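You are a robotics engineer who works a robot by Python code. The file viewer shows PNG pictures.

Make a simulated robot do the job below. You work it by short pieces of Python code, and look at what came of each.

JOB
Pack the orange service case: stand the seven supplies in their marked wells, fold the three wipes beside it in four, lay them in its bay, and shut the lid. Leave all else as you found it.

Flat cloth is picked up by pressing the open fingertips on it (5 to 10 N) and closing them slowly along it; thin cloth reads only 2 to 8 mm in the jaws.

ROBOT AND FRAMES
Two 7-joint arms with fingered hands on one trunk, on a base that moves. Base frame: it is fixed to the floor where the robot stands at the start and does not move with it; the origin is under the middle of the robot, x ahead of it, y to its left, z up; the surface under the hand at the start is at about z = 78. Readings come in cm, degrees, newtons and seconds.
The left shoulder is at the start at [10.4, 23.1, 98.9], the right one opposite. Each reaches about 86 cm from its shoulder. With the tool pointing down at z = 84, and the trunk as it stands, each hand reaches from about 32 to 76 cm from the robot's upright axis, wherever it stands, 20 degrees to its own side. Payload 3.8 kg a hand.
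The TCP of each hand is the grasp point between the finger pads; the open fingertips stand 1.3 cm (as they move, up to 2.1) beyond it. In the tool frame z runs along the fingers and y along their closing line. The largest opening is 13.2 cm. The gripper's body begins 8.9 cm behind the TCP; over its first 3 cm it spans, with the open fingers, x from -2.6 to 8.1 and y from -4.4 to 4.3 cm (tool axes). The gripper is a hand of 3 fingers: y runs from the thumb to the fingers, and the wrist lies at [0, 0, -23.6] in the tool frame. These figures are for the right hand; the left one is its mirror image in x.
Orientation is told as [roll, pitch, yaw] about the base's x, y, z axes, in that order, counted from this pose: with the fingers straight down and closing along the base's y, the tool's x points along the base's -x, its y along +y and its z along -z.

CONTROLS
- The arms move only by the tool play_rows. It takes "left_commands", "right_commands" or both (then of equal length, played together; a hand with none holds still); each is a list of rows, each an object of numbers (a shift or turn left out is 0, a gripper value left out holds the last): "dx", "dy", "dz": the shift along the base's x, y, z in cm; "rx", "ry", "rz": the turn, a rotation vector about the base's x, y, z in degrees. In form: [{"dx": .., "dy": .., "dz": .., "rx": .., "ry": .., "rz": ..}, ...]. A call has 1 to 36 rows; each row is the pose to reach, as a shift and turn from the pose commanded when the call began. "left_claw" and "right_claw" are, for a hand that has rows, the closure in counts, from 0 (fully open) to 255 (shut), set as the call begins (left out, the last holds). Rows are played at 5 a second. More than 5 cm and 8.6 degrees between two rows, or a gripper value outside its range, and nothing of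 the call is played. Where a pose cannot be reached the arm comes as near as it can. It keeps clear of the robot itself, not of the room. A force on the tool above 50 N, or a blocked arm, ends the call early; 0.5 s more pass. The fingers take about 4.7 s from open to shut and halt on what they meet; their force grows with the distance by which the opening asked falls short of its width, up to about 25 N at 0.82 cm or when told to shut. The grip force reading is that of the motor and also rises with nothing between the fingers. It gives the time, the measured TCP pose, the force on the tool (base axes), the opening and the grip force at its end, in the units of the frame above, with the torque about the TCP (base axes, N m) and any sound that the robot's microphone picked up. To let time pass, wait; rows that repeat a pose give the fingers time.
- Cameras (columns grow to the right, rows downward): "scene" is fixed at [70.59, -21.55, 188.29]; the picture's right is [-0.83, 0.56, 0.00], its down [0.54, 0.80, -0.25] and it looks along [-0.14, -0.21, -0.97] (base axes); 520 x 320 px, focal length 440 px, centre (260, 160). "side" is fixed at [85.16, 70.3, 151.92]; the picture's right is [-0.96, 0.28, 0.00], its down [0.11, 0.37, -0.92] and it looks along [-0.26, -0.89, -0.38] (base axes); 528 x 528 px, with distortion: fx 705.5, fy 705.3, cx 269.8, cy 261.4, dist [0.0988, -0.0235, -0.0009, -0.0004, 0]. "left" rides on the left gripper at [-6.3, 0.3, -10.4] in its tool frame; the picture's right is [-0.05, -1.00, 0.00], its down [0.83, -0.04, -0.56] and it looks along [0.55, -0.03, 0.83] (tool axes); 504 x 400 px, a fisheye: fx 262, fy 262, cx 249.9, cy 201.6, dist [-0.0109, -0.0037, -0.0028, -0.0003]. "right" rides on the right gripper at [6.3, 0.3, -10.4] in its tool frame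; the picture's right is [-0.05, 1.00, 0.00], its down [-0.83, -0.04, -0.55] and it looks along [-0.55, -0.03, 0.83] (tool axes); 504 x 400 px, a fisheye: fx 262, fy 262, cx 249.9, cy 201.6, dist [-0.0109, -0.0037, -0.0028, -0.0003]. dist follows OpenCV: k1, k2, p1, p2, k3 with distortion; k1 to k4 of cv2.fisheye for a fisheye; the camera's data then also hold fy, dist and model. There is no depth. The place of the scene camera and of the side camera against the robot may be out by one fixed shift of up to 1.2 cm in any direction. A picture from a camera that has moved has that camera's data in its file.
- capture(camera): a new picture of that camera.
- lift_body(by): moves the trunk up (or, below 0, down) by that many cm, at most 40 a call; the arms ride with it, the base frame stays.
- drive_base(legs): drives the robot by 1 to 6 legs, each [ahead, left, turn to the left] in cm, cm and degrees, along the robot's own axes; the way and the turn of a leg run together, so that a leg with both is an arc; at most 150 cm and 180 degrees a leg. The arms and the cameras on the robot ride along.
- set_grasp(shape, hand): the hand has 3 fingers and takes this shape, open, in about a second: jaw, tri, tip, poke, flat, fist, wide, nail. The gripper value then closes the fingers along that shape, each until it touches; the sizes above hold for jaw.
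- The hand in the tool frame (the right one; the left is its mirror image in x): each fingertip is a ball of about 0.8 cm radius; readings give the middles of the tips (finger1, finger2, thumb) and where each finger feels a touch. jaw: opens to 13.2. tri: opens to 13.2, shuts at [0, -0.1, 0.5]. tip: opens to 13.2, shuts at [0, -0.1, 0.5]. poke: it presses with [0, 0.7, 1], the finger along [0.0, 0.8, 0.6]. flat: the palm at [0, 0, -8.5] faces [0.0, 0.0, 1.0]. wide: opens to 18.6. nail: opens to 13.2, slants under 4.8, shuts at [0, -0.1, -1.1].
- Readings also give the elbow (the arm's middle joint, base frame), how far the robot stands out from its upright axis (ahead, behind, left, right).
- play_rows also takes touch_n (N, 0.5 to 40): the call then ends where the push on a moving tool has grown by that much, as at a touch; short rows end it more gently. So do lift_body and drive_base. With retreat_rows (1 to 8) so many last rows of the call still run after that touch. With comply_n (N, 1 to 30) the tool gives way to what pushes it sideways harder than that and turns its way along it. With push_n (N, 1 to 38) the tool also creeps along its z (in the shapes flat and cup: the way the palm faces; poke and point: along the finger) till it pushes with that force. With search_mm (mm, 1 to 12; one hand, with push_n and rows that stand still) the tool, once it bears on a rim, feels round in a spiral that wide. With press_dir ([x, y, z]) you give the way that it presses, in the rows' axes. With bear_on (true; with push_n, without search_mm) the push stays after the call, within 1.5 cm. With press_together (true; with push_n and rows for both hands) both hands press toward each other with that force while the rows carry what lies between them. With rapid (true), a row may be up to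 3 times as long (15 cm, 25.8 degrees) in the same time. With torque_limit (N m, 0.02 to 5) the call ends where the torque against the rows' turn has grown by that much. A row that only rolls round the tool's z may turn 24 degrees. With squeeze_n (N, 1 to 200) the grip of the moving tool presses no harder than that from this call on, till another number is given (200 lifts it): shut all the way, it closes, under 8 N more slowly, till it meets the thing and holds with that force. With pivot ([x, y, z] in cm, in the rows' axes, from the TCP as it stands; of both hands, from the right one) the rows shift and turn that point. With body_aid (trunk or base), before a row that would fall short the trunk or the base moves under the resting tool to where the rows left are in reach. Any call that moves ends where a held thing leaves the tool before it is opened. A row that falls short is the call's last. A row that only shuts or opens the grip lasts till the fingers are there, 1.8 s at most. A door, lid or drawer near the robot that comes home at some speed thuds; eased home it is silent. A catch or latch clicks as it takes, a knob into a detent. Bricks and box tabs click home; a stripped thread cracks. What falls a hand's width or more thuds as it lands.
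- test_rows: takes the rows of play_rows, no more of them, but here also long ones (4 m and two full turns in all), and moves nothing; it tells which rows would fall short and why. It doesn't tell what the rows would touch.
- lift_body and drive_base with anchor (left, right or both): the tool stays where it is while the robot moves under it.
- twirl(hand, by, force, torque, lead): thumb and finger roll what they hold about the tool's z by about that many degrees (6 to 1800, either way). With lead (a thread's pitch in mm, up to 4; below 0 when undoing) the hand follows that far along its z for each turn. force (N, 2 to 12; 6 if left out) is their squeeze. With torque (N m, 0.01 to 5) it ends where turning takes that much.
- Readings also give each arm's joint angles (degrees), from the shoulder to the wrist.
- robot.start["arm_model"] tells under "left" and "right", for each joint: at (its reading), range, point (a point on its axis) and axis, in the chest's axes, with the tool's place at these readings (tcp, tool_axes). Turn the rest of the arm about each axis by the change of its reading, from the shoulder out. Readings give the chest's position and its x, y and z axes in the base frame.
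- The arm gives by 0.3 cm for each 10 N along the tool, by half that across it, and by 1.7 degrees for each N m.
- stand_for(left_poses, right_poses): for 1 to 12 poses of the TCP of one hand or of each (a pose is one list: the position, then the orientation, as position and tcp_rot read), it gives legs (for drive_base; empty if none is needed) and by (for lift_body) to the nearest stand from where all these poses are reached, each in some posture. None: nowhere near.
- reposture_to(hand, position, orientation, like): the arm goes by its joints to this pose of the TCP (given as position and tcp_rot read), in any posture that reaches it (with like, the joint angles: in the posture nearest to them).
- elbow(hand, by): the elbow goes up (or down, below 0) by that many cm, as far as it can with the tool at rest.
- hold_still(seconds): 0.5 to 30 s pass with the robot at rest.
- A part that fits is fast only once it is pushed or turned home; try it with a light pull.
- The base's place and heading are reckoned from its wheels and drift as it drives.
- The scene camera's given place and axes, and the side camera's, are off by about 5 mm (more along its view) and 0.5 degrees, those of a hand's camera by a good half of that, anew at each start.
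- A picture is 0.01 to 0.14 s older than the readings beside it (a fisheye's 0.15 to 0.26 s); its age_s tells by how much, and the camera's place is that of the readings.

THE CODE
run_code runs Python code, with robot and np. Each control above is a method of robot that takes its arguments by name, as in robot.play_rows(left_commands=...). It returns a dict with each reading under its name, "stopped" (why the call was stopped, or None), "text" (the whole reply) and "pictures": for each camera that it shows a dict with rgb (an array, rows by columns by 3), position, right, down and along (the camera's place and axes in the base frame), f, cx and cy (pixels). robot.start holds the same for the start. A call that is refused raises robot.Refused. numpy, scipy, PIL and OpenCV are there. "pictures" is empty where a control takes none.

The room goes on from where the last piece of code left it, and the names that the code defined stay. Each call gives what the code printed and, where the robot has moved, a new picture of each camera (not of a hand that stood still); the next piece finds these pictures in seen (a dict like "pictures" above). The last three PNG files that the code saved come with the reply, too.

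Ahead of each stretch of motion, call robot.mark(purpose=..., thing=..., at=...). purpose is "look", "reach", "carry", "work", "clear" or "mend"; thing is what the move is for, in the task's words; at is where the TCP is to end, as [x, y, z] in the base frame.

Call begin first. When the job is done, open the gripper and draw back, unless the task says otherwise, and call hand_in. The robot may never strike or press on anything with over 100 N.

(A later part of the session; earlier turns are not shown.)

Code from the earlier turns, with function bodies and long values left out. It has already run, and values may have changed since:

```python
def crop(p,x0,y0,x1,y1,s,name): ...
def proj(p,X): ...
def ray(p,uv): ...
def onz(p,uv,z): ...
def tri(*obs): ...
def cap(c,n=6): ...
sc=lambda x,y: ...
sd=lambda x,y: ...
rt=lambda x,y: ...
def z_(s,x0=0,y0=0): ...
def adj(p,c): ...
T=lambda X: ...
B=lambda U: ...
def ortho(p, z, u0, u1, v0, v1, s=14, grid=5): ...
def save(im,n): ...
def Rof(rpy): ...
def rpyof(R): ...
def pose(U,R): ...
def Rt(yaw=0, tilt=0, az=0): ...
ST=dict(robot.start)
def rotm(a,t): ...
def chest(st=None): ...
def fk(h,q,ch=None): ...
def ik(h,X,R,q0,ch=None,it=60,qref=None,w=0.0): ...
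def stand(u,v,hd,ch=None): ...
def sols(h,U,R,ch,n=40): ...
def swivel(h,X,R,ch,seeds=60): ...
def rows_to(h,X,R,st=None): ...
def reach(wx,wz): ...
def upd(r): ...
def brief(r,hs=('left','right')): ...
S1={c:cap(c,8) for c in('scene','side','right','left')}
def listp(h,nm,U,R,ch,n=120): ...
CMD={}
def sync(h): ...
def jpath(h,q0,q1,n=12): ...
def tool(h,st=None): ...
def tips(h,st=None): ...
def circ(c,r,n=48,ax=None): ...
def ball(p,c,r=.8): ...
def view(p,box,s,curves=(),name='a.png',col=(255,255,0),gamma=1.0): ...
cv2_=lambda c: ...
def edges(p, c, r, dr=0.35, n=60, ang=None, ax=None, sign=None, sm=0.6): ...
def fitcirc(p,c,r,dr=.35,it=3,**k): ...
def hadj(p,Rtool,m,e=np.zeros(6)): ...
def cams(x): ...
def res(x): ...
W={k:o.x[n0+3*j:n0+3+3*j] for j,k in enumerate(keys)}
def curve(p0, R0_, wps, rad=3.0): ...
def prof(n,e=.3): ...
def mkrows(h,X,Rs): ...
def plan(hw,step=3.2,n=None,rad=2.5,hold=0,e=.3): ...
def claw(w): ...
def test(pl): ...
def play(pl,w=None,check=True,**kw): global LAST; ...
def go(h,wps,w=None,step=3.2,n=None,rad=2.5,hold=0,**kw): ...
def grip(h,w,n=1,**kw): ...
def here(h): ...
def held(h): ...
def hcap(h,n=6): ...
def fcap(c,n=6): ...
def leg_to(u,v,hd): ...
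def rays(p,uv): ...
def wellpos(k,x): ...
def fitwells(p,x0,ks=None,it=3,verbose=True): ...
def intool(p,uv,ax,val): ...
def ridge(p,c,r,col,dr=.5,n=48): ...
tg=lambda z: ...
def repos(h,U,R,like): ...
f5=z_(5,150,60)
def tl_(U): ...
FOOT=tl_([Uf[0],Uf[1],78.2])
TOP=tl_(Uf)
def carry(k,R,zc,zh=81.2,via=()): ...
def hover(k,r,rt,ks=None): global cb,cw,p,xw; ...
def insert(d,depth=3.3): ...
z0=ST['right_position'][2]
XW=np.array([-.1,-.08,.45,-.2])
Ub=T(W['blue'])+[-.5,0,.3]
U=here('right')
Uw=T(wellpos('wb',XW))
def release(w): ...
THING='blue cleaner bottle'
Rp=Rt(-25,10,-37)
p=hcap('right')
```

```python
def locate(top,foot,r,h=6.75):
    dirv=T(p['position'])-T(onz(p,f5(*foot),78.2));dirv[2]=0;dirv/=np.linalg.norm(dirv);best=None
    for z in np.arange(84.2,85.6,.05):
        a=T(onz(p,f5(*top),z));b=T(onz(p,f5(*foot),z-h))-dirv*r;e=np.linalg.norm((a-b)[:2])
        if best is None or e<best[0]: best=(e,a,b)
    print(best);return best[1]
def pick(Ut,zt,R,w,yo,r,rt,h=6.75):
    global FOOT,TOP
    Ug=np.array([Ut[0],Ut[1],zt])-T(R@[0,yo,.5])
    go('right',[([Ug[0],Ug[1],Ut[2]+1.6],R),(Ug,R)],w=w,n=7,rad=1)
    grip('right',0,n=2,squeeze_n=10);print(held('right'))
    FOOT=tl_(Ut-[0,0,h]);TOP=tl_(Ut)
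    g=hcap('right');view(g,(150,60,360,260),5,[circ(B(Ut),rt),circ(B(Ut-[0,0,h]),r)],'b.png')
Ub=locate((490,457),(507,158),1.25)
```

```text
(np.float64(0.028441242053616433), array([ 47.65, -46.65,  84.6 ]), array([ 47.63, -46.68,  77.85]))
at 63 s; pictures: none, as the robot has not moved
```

```python
pick(Ub,81.7,Rp,4.3,.15,1.25,.85)
assert 1.2<ST['right_width']<2.2
carry('wb',Rt(0,10,-12),84.6,via=[([62,-35,90.5],Rt(-8,10,-20))]);hover('wb',1.25,.85)
```

```text
t 65.2 stopped: None {}
  right U [ 47.6  -46.72  82.17] rpyT [ -2.3  -9.6 -25.1] F [0.  0.1 0. ] w 4.03 g 0.1 q [ -24   62   58  125 -106   97  128] elb [ 15. -48.  99.]
t 66.7 stopped: None {}
  right U [ 47.6  -46.72  82.18] rpyT [ -2.3  -9.6 -25.1] F [0.  0.2 0.1] w 1.73 g 10.0 q [ -24   62   58  125 -106   97  128] elb [ 15. -48.  99.]
(array([0.1 , 0.31]), np.float64(1.0877084721273582), array([[ 1.22,  1.83,  0.52],
       [-1.16,  1.71,  0.54],
       [ 0.1 , -1.58,  0.46]]))
right hand would fall short: row 19, 20, 21, 22, 23, 24, 25 (row 19: joint 1, 2 at its end (1 is at the shoulder); short by 1.7 cm and 1.0 degrees; another posture of the arm reaches the last pose; with body_aid the robot looks for a place from which the rows are in reach)
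right fingertips at the last pose, as now bent (base frame): [[68.1, -64.5, 84.7], [70.2, -65.7, 85.2], [67.7, -68.2, 85.2]]
Traceback (most recent call last):
  File "code41", line 4, in <module>
    carry('wb',Rt(0,10,-12),84.6,via=[([62,-35,90.5],Rt(-8,10,-20))]);hover('wb',1.25,.85)
    ~~~~~^^^^^^^^^^^^^^^^^^^^^^^^^^^^^^^^^^^^^^^^^^^^^^^^^^^^^^^^^^^^
  File "code36", line 7, in carry
    return go('right',[([U[0],U[1],zc-o0[2]],None)]+list(via)+[(np.r_[Uw[:2],zc]-off,R),(np.r_[Uw[:2],zh]-off,R)],hold=1,rad=1.8)
  File "code19", line 39, in go
    return play(plan({h:wps},step,n,rad,hold),None if w is None else {h:w},**kw)
  File "code19", line 30, in play
    if check and not test(pl): raise RuntimeError('not played')
                               ^^^^^^^^^^^^^^^^^^^^^^^^^^^^^^^^
RuntimeError: not played
at 67 s; pictures: scene, right, side, b.png
```

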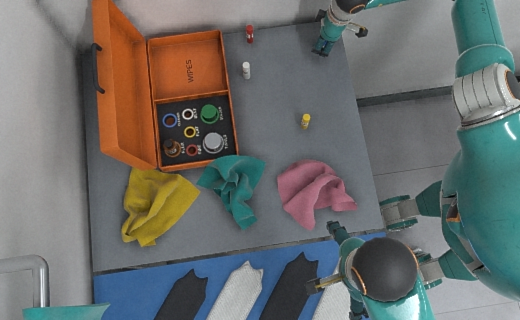

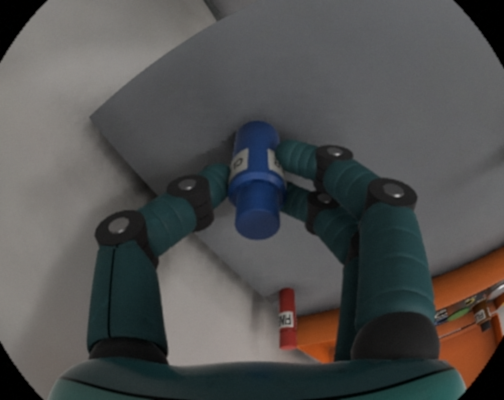

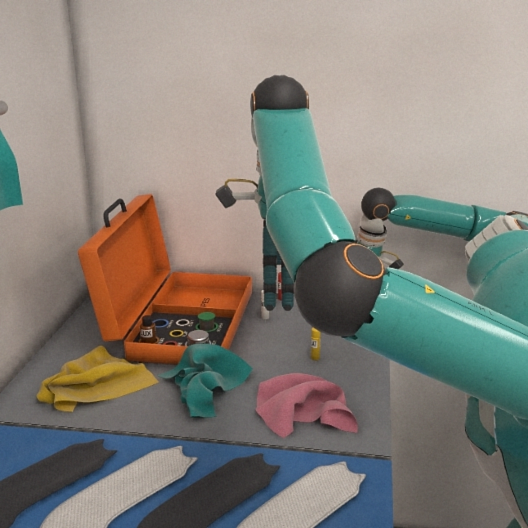

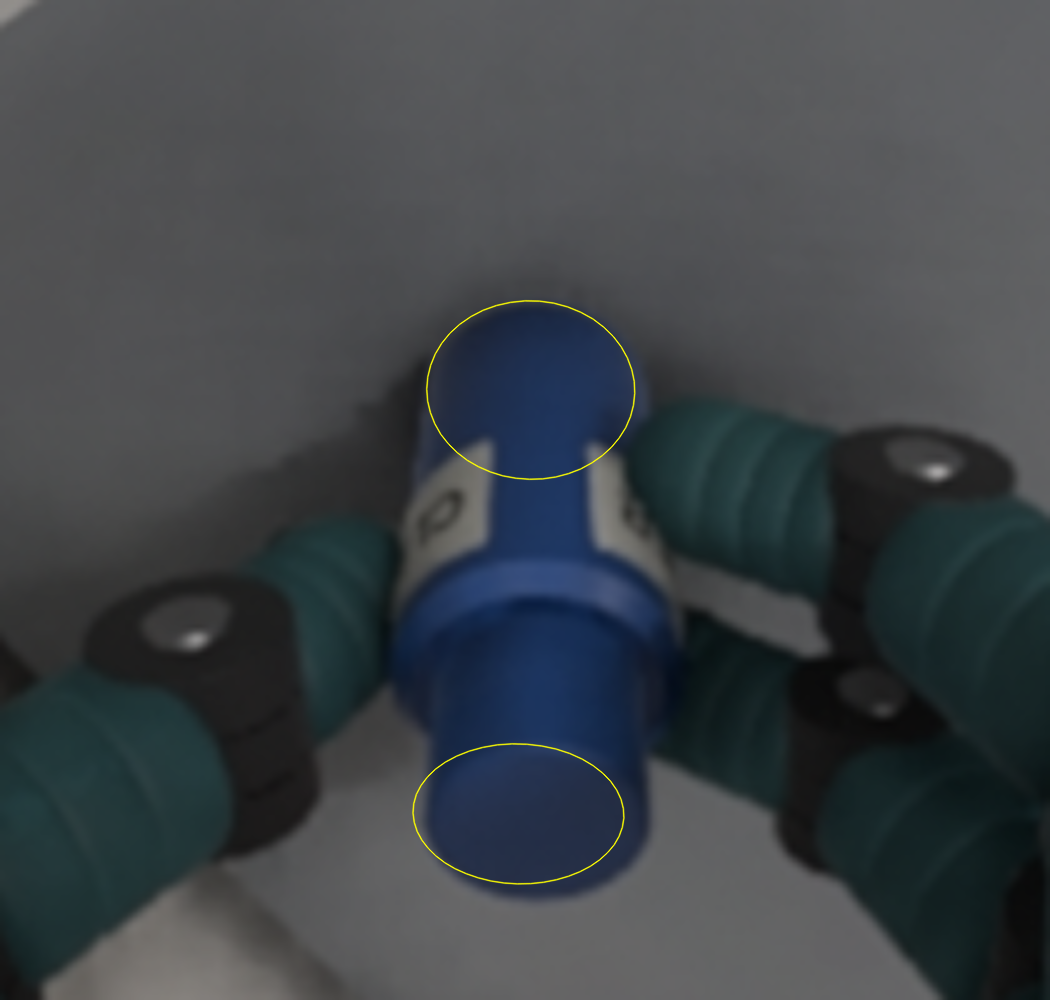

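```python
FOOT=FOOT+[0,.1,0];TOP=TOP+[-.05,.15,0]
R=Rt(0,10,-12);Uw=T(wellpos('wb',XW));U=here('right');off=T(R@FOOT);print(off)
def tq(pl):
    r=robot.test_rows(**{h+'_commands':mkrows(h,*v) for h,v in pl.items()});return 'fall short' not in r['text']
opts={}
for z1,z2,v2 in[(85,86,-36),(86,87,-36),(87,88,-36),(84.5,84.5,-35),(88,88,-38),(89,89,-40)]:
    w=[([U[0],U[1],z1],None),([62,v2,z2],Rt(-12,10,-24)),([71,-33.5,88.6],Rt(-4,10,-16)),(np.r_[Uw[:2],84]-off,R),(np.r_[Uw[:2],81.3]-off,R)]
    opts[(z1,z2,v2)]=pl=plan({'right':w},hold=1,rad=1.8);print(z1,z2,v2,tq(pl))
```

```text
[ 0.03  0.19 -4.33]
85 86 -36 True
86 87 -36 True
87 88 -36 False
84.5 84.5 -35 True
88 88 -38 False
89 89 -40 False
at 67 s; pictures: scene, side
```

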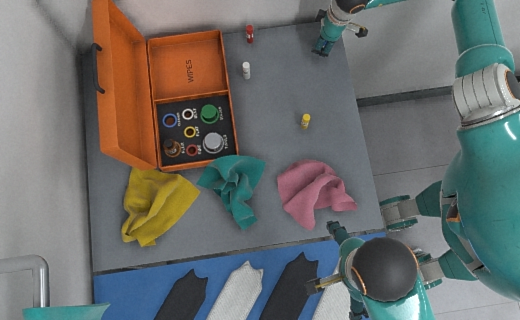

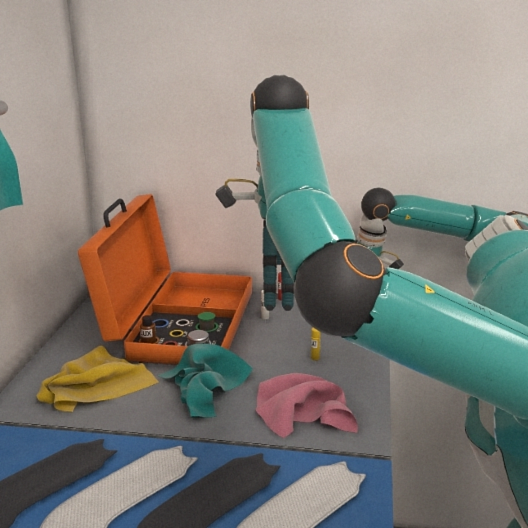

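```python
play(opts[(85,86,-36)]);hover('wb',1.25,.85)
```

```text
t 72.0 stopped: None {}
  right U [ 90.14 -31.73  85.64] rpyT [-2.3 -9.6 -0.1] F [ 0.   0.  -0.3] w 1.73 g 10.7 q [  98   55  -36   32 -121   90   91] elb [ 57. -29. 105.]
wells [ 0.2  -0.21  0.72 -0.16] med res 0.013
   wt 7 [ 80.03 -23.85  80.51] own [ 0.08 -0.03] r 2.45
   wb 23 [ 90.38 -31.62  80.51] own [ 0.01 -0.02] r 1.67
   wbr 25 [ 90.39 -23.85  80.51] own [-0.02  0.  ] r 1.9
   ww 47 [ 85.59 -32.62  80.51] own [0.01 0.01] r 1.25
   wy 42 [ 85.61 -27.75  80.51] own [-0.01 -0.  ] r 1.25
   wr 39 [ 85.6  -22.88  80.51] own [-0.01  0.  ] r 1.25
foot [ 90.16 -31.55  81.31] well [ 90.38 -31.62  80.51] (array([0.1 , 0.31]), np.float64(1.0877084721273582))
at 72 s; pictures: scene, right, side, a.png
```

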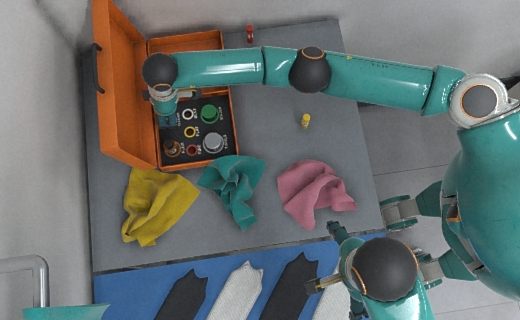

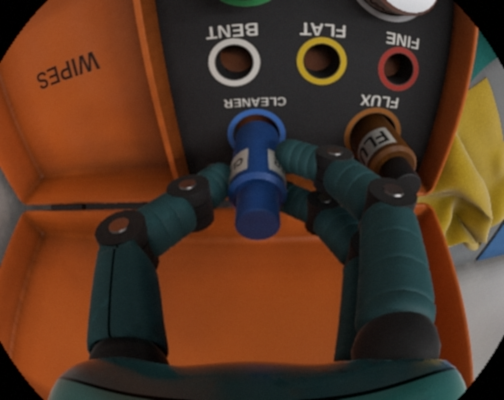

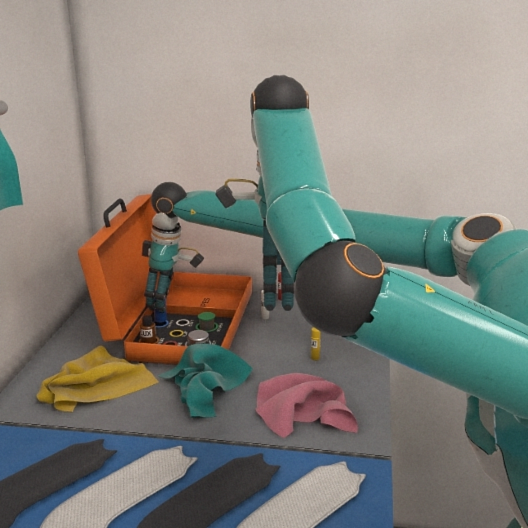

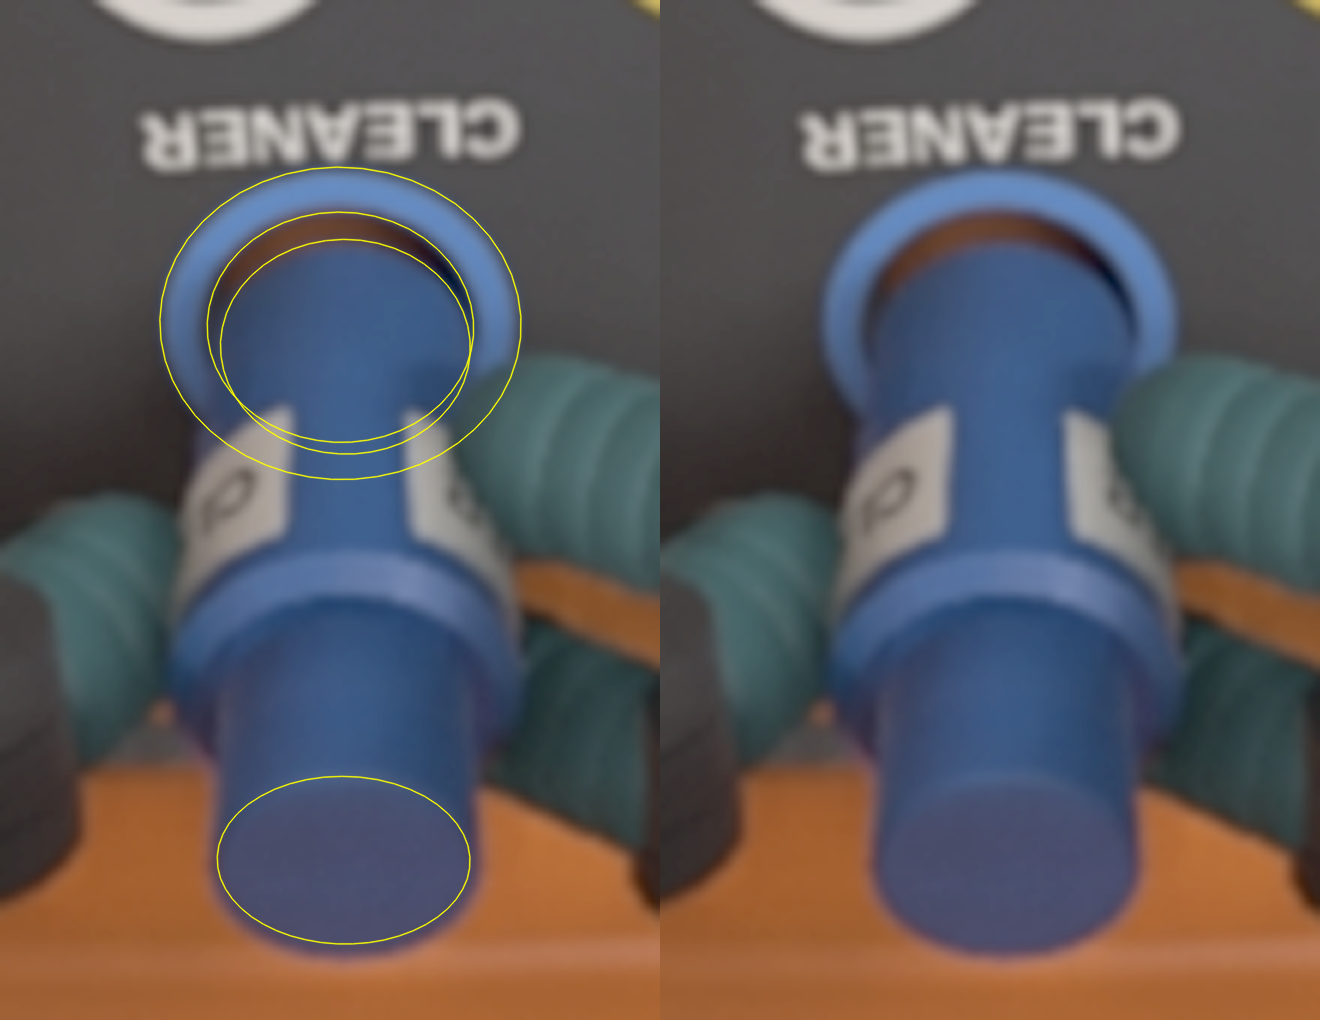

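```python
z0=ST['right_position'][2]
r=insert([.2,-.05],3.1);print('went down',z0-ST['right_position'][2],held('right')[:2])
```

```text
t 74.5 stopped: stopped in row 10 (right hand): the force on the tool changed by as much as was asked; the commanded pose now lies on the row's line, as far along as the tool got {}
  right U [ 90.37 -31.8   82.93] rpyT [-2.2 -9.6 -0.1] F [0.1 0.2 0.7] w 1.76 g 9.8 q [  97   54  -36   29 -121   87   90] elb [ 57. -28. 104.]
went down 2.7099999999999937 (array([0.1 , 0.31]), np.float64(1.0877084721273582))
at 75 s; pictures: scene, right, side
```

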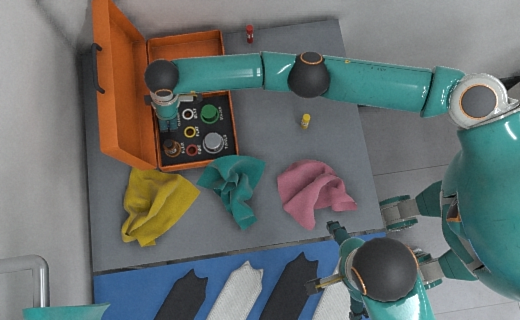

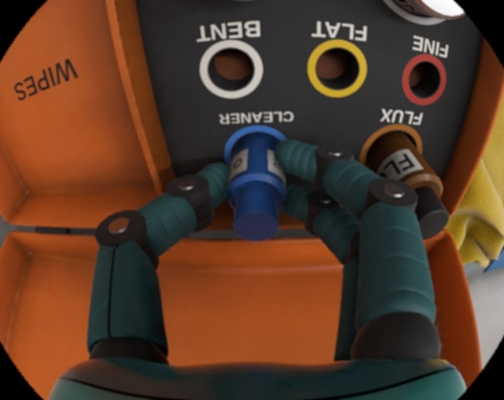

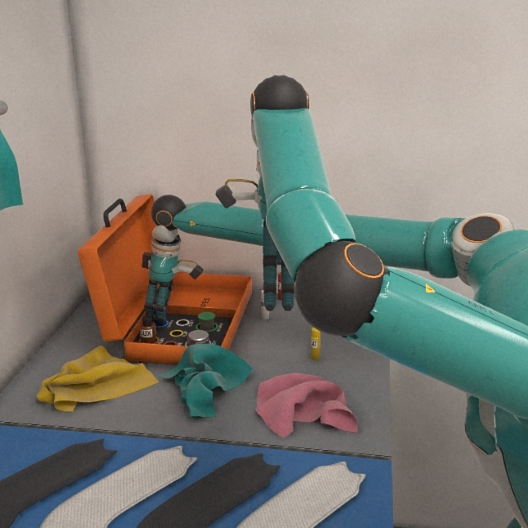

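```python
XW=np.array([0,-.12,.55,-.2]);Ur=T(W['red'])+[-.2,-.2,.3];U=here('right');Uw=T(wellpos('wr',XW));print(Ur)
Rp=Rt(-50,7,-60);Rw=Rt(0,7,-10)
w1=[(U+[-.3,0,5.5],None),([Ur[0]+1,Ur[1]+2,90],Rp),([Ur[0],Ur[1],88.5],Rp)]
print(test(plan({'right':w1+[([Ur[0],Ur[1],84],Rp),([Ur[0],Ur[1],91],Rp),([Uw[0]-4,Uw[1]-1,90],Rw),([Uw[0],Uw[1],89],Rw),([Uw[0],Uw[1],84.5],Rw)]},n=36)))
release(3.3)
THING='red FINE tube';robot.mark(purpose='reach',thing=THING,at=[float(x) for x in B([Ur[0],Ur[1],84])])
go('right',w1,rad=2,hold=1)
p=hcap('right');view(p,(150,60,360,260),5,[circ(B(Ur),.85),circ(B([Ur[0],Ur[1],78.1]),.85)],'a.png')
crop(S1['side'],255,265,295,325,16,'b.png')
```

```text
[ 66.08 -52.29  84.51]
True
t 75.7 stopped: None {}
  right U [ 90.39 -31.8   82.88] rpyT [-2.3 -9.6 -0.1] F [0.2 0.2 0. ] w 3.17 g 0.1 q [  97   54  -36   29 -121   87   90] elb [ 57. -28. 104.]
t 79.3 stopped: None {}
  right U [ 66.16 -52.3   88.45] rpyT [ -1.1  -7.1 -49.9] F [0.4 0.2 0.2] w 3.17 g 0.1 q [ 13 100  15  78 -88  88 142] elb [ 35. -48. 111.]
at 79 s; pictures: scene, right, side, a.png, b.png
```

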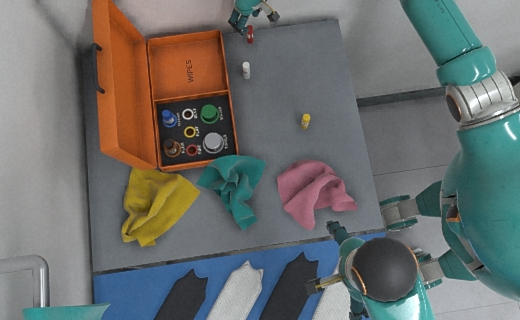

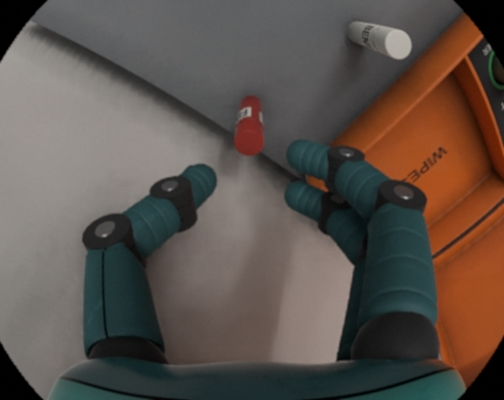

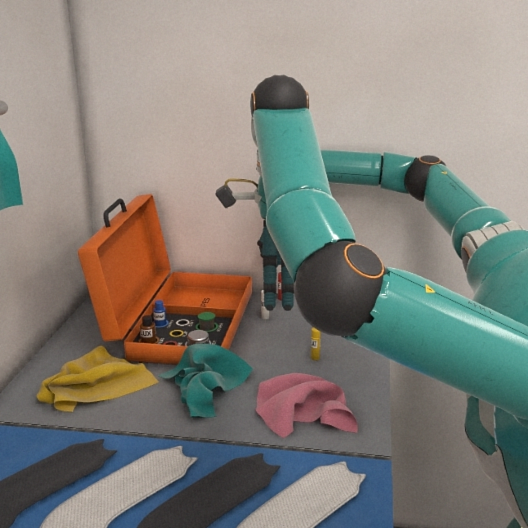

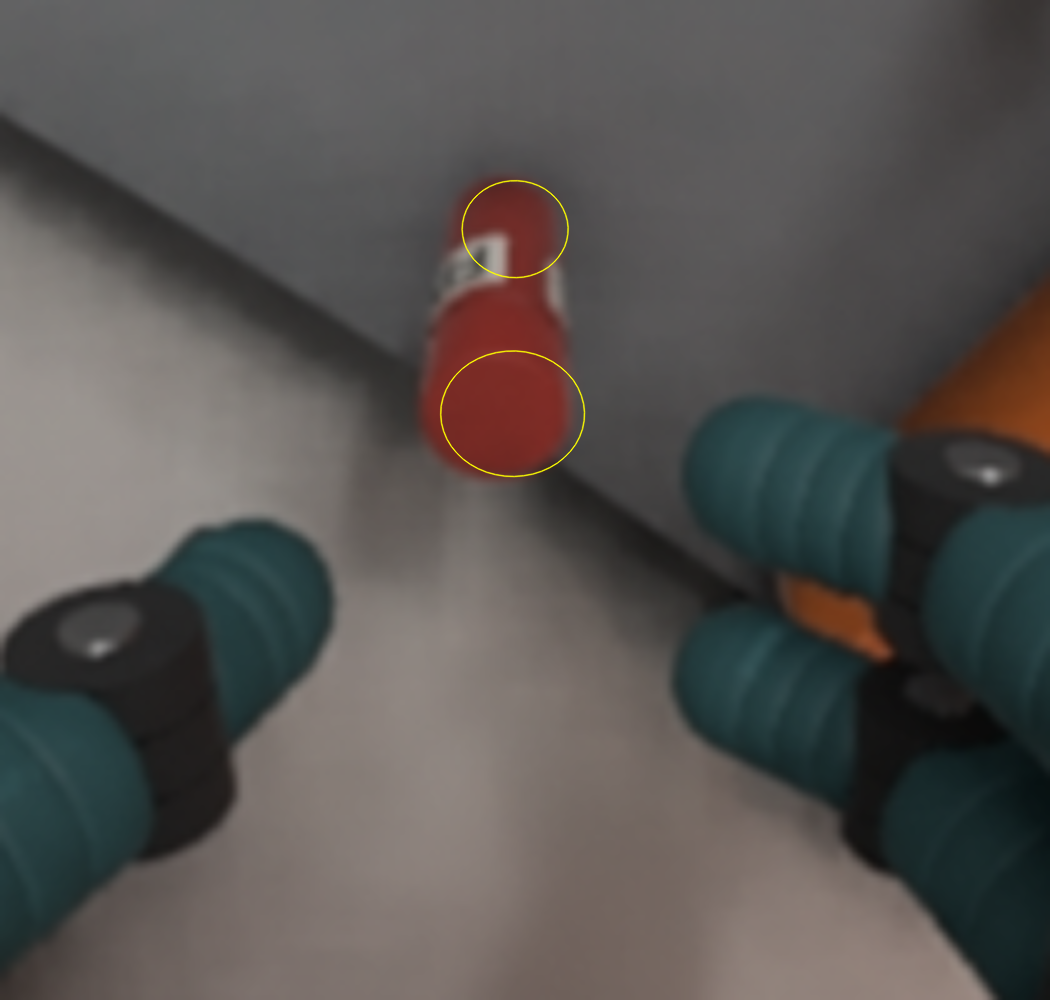

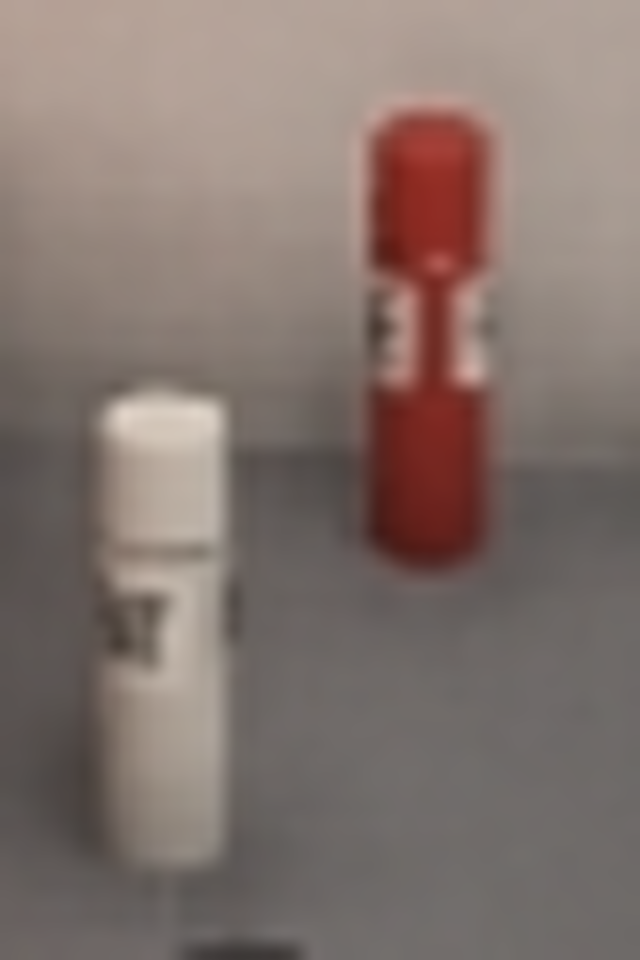

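```python
Ur=locate((495,412),(502,178),.85,6.55)
pick(Ur,Ur[2]-1.1,Rp,3.1,.35,.85,.85,6.55)
```

```text
(np.float64(0.03580426950109612), array([ 65.96, -52.48,  84.3 ]), array([ 65.93, -52.5 ,  77.75]))
t 81.1 stopped: None {}
  right U [ 65.67 -52.6   83.62] rpyT [ -1.  -7. -50.] F [-0.  -0.1 -0.1] w 3.3 g 0.1 q [ 13  97  11  80 -90  83 143] elb [ 34. -48. 108.]
t 83.2 stopped: None {}
  right U [ 65.68 -52.61  83.66] rpyT [ -1.  -7. -50.] F [-0.1 -0.4  0.6] w 0.99 g 8.3 q [ 13  97  11  80 -90  83 143] elb [ 34. -48. 108.]
(array([-0.04,  0.37]), np.float64(0.7484348064302861), array([[ 1.16,  1.35,  0.47],
       [-1.2 ,  1.39,  0.52],
       [ 0.01, -1.18,  0.35]]))
at 83 s; pictures: scene, right, side, b.png
```

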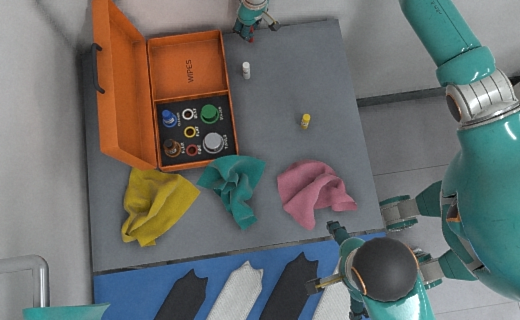

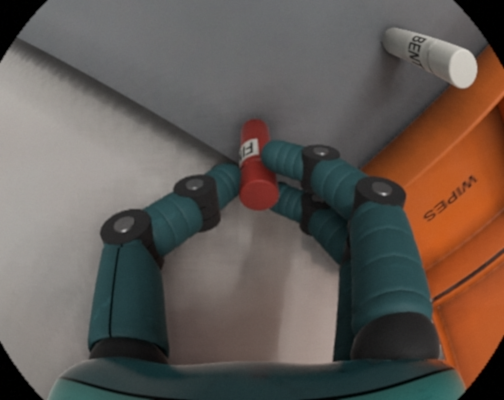

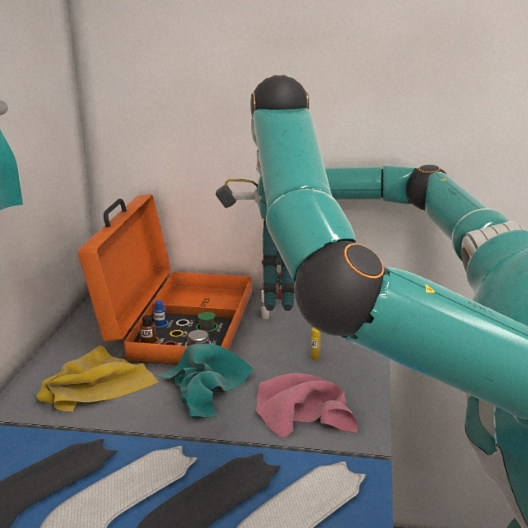

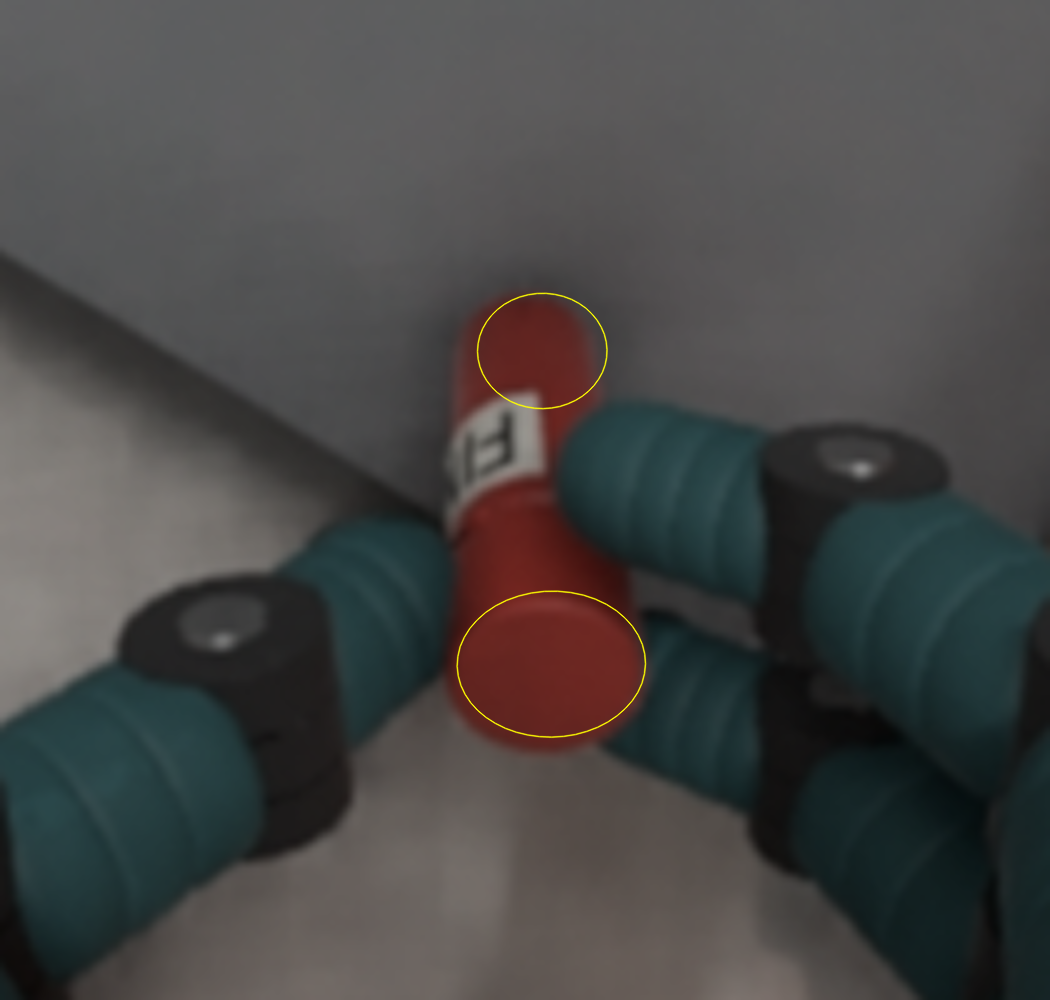

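```python
FOOT=FOOT+[0,-.17,0]
def trycarry(k,R,cands,zh=81.4):
    Uw=T(wellpos(k,XW));U=here('right');off=T(R@FOOT);o0=T(CMD['right'][1]@FOOT)
    robot.mark(purpose='carry',thing=THING,at=[float(x) for x in B(np.r_[Uw[:2],78.6]-off)])
    for z1,via in cands:
        w=[([U[0],U[1],z1-o0[2]],None)]+[(np.array(v)-T(Rv@FOOT),Rv) for v,Rv in via]+[(np.r_[Uw[:2],84.2]-off,R),(np.r_[Uw[:2],zh]-off,R)]
        pl=plan({'right':w},hold=1,rad=1.6)
        if tq(pl): print('using',z1);return play(pl)
    raise RuntimeError('no path')
trycarry('wr',Rw,[(84.5,[([76,-43,85],Rt(-30,7,-40))]),(83,[([71,-50,84],Rt(-40,7,-50)),([78,-40,84.3],Rt(-25,7,-35))])])
hover('wr',.85,.85)
```

```text
using 84.5
t 87.6 stopped: None {}
  right U [ 85.36 -22.84  87.23] rpyT [-1.4 -6.8  0.2] F [0.1 0.2 0. ] w 1.0 g 9.5 q [  91   59  -36   61 -114  101  113] elb [ 55. -31. 103.]
wells [-0.06 -0.01  0.4  -0.15] med res 0.012
   wg 20 [ 79.76 -31.41  80.19] own [ 0.01 -0.01] r 2.22
   wb 21 [ 90.13 -31.42  80.19] own [-0.01 -0.02] r 1.64
   ww 47 [ 85.33 -32.42  80.19] own [0.01 0.01] r 1.25
   wy 42 [ 85.36 -27.55  80.19] own [-0.01 -0.01] r 1.25
   wr 22 [ 85.35 -22.68  80.19] own [ 0. -0.] r 1.26
foot [ 85.42 -22.75  81.32] well [ 85.35 -22.68  80.19] (array([-0.09,  0.34]), np.float64(0.7275843090642267))
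at 88 s; pictures: scene, right, side, a.png
```

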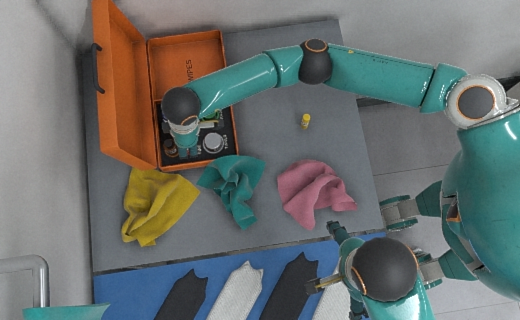

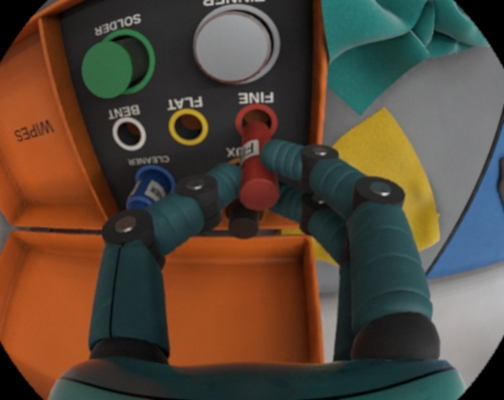

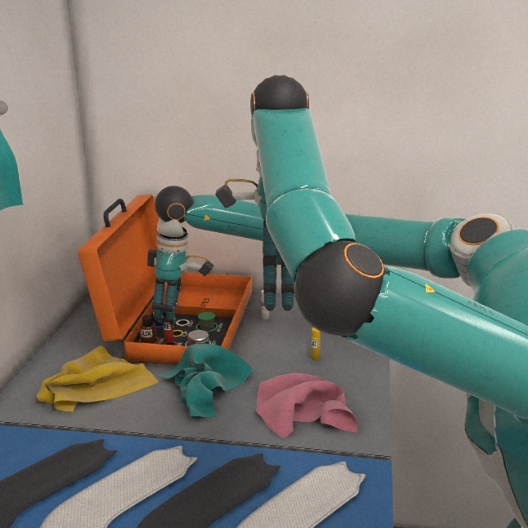

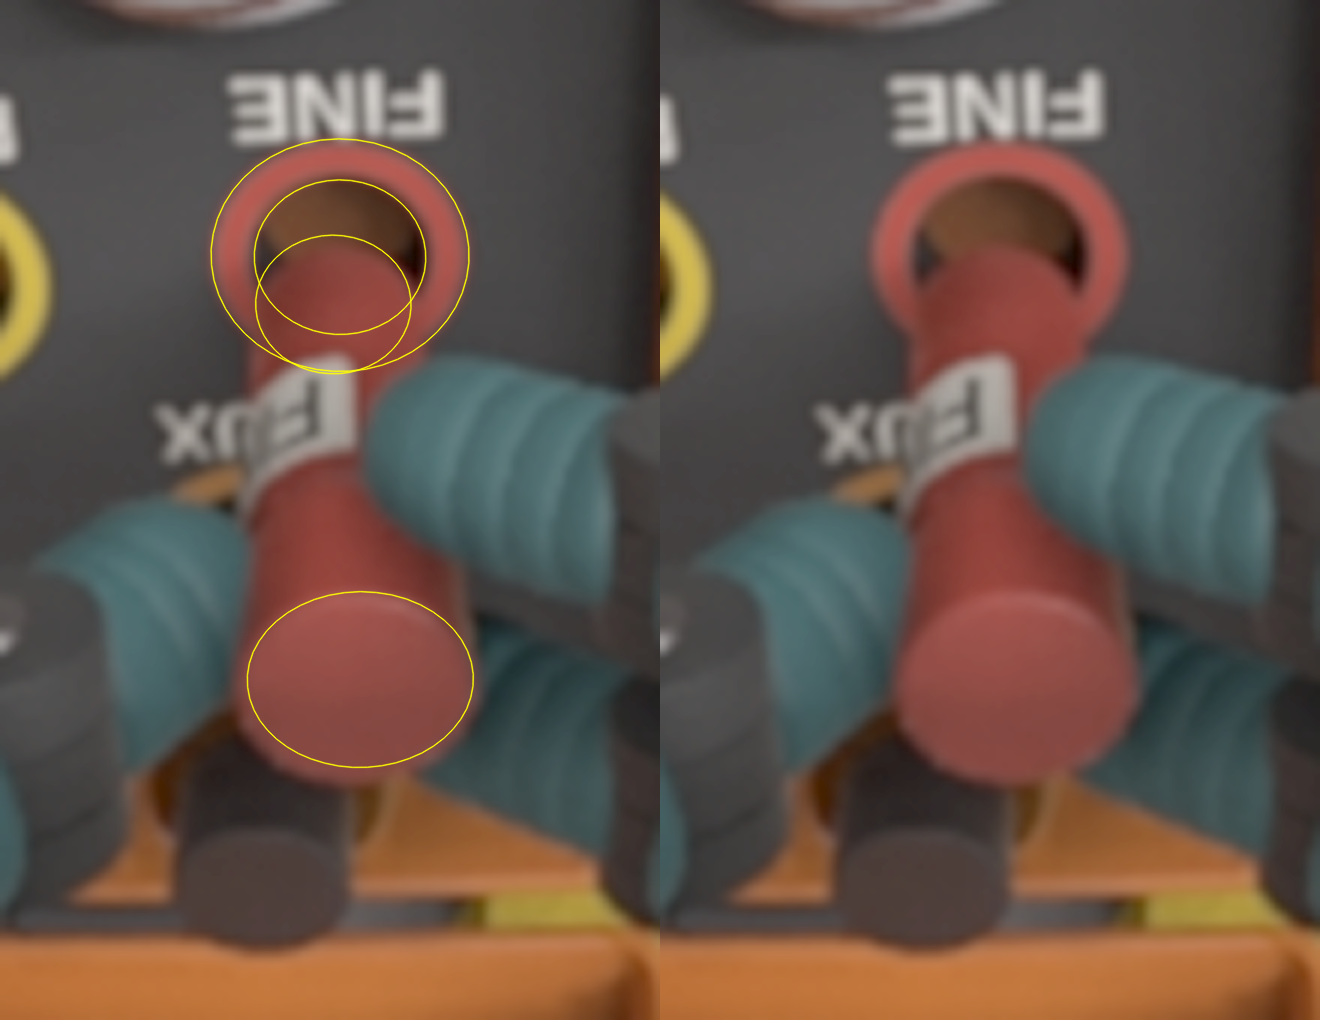

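```python
z0=ST['right_position'][2]
r=insert([-.12,.02],3.6);print('went down',z0-ST['right_position'][2],held('right')[:2])
```

```text
t 89.9 stopped: stopped in row 9 (right hand): the force on the tool changed by as much as was asked; the commanded pose now lies on the row's line, as far along as the tool got {}
  right U [ 85.3  -22.76  84.57] rpyT [-1.3 -6.8  0.1] F [-0.  -0.2  0.6] w 1.04 g 9.9 q [  89   58  -36   62 -115   98  113] elb [ 55. -32. 102.]
went down 2.660000000000011 (array([-0.09,  0.34]), np.float64(0.7275843090642267))
at 90 s; pictures: scene, right, side
```

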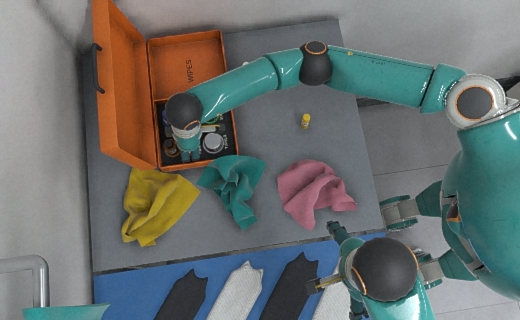

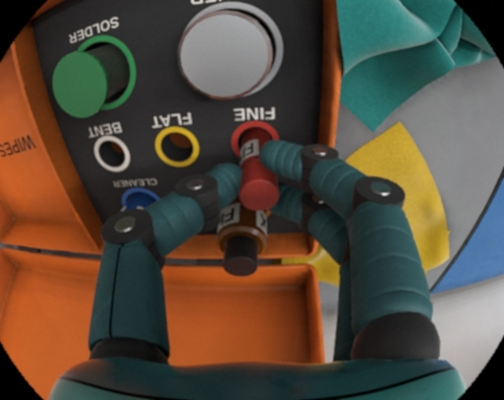

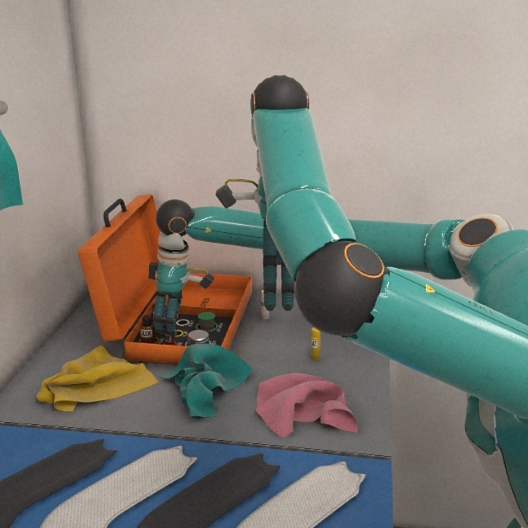

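```python
XW=np.array([-.05,-.02,.45,-.15]);Uy=T(W['yel'])+[-.6,.1,.3];U=here('right');Uw=T(wellpos('wy',XW));print(Uy)
Rp=Rt(0,2,-10);Rw=Rp
w1=[(U+[0,0,4.5],None),([Uy[0]+2,Uy[1],88.5],Rp),([Uy[0],Uy[1],87.7],Rp)]
ok=test(plan({'right':w1+[([Uy[0],Uy[1],84],Rp),([Uy[0],Uy[1],87],Rp),([71,-27,90],Rw),([Uw[0],Uw[1],89.8],Rw),([Uw[0],Uw[1],84.5],Rw)]},n=36));print(ok)
release(2.6)
THING='yellow FLAT tube';robot.mark(purpose='reach',thing=THING,at=[float(x) for x in B([Uy[0],Uy[1],84])])
go('right',w1,rad=1.6,hold=1)
p=hcap('right');view(p,(150,60,360,260),5,[circ(B(Uy),.87),circ(B([Uy[0],Uy[1],78.1]),.85)],'a.png')
```

```text
[ 55.23 -25.4   84.68]
True
t 91.0 stopped: None {}
  right U [ 85.32 -22.77  84.54] rpyT [-1.3 -6.8  0.1] F [ 0.2 -0.   0.4] w 2.7 g 0.2 q [  88   58  -36   62 -115   98  113] elb [ 55. -32. 102.]
t 94.6 stopped: None {}
  right U [ 55.19 -25.46  87.7 ] rpyT [-0.2 -2.1 -0. ] F [ 0.3 -0.1  0.1] w 2.72 g 0.1 q [ 52 119 -28 133 -73  70 140] elb [ 34. -45. 120.]
at 95 s; pictures: scene, right, side, a.png
```

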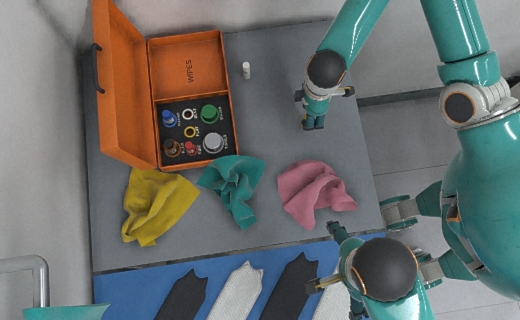

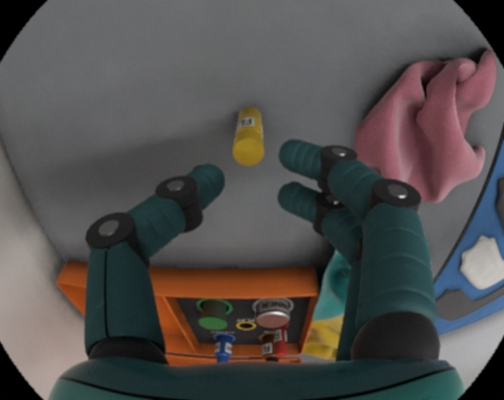

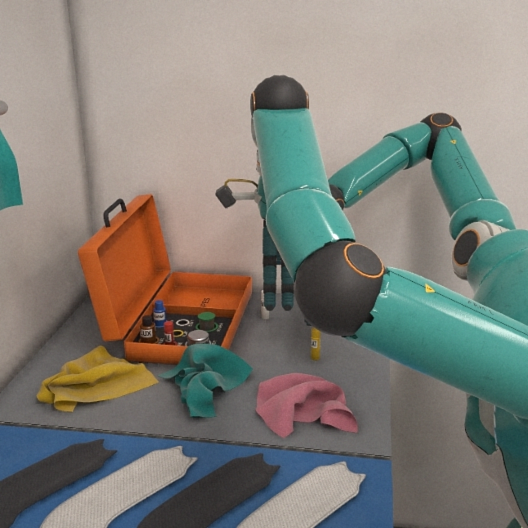

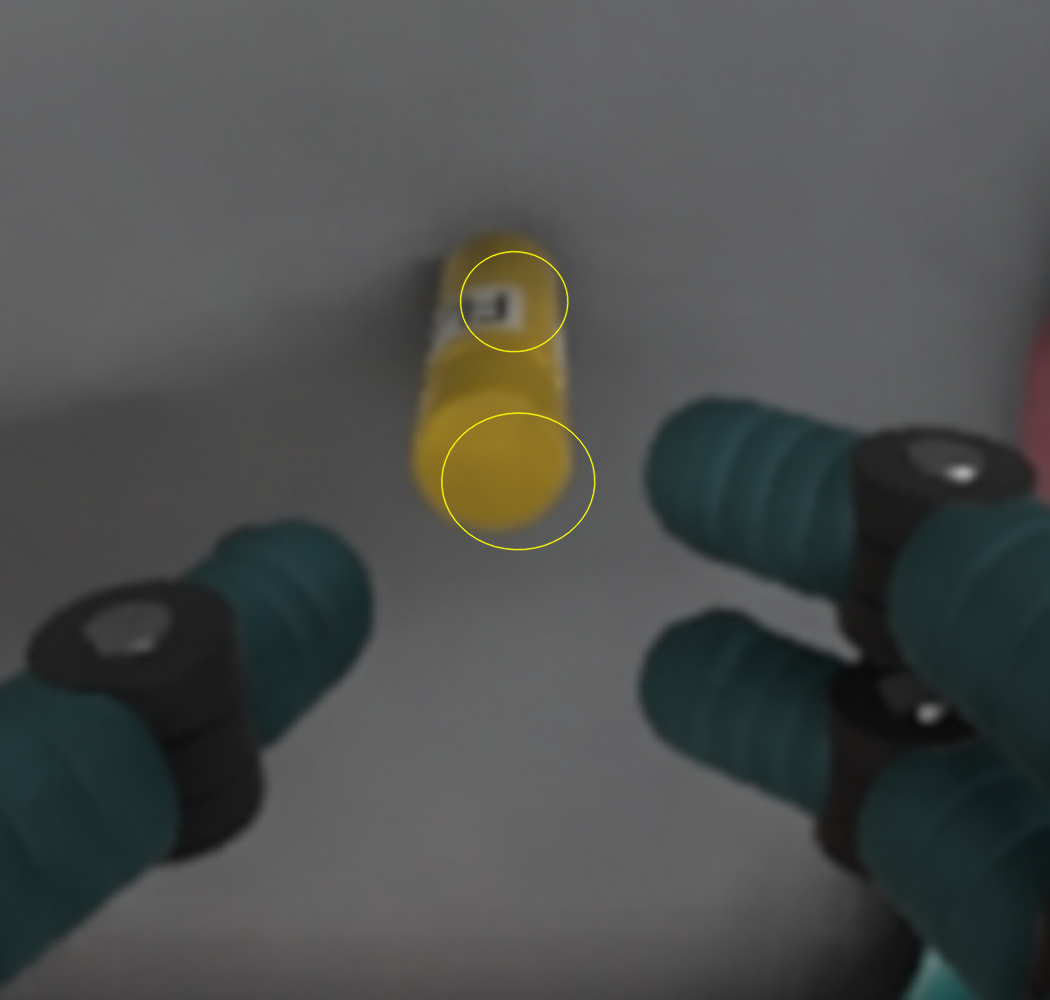

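```python
Uy=locate((493,460),(503,231),.85,6.55)
pick(Uy,Uy[2]-1.1,Rp,3.0,.33,.85,.88,6.55)
assert .7<ST['right_width']<1.4
trycarry('wy',Rw,[(82,[([71,-27.5,84.3],Rw)]),(80.5,[([64,-27.5,81],Rw),([71,-27.5,84.3],Rw)]),(85,[([71,-27.5,85],Rw)])])
hover('wy',.85,.88)
```

```text
(np.float64(0.10779178247375301), array([ 54.8 , -25.66,  84.95]), array([ 54.8 , -25.55,  78.4 ]))
t 96.2 stopped: None {}
  right U [ 54.74 -26.05  84.3 ] rpyT [-0.1 -2.1 -0. ] F [ 0.1 -0.   0.2] w 3.08 g 0.1 q [ 49 118 -32 134 -79  65 141] elb [ 34. -45. 119.]
t 98.3 stopped: None {}
  right U [ 54.74 -26.05  84.32] rpyT [-0.1 -2.1 -0. ] F [ 0.1 -0.   0.2] w 0.97 g 7.6 q [ 49 118 -32 134 -79  65 141] elb [ 34. -45. 119.]
(array([-0.3 ,  0.28]), np.float64(0.7809218585950202), array([[ 1.27,  0.46,  0.46],
       [-1.12,  1.63,  0.48],
       [ 0.02, -1.27,  0.33]]))
using 82
t 102.0 stopped: None {}
  right U [ 85.3  -27.92  87.27] rpyT [-0.4 -2.3  0.3] F [0.4 0.2 0.1] w 0.63 g 6.6 q [  96   62  -44   49 -107  100  103] elb [ 55. -32. 106.]
wells [-0.   -0.1   0.72  0.09] med res 0.012
   wg 13 [ 79.83 -31.51  80.5 ] own [0.01 0.01] r 2.2
   ww 47 [ 85.41 -32.51  80.5 ] own [0. 0.] r 1.25
   wy 26 [ 85.41 -27.63  80.5 ] own [ 0.   -0.01] r 1.26
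   wr 15 [ 85.38 -22.76  80.5 ] own [0.04 0.01] r 1.27
foot [ 85.38 -27.56  81.35] well [ 85.41 -27.63  80.5 ] (array([-0.31,  0.31]), np.float64(0.732521290596722))
at 102 s; pictures: scene, right, side, b.png, a.png
```

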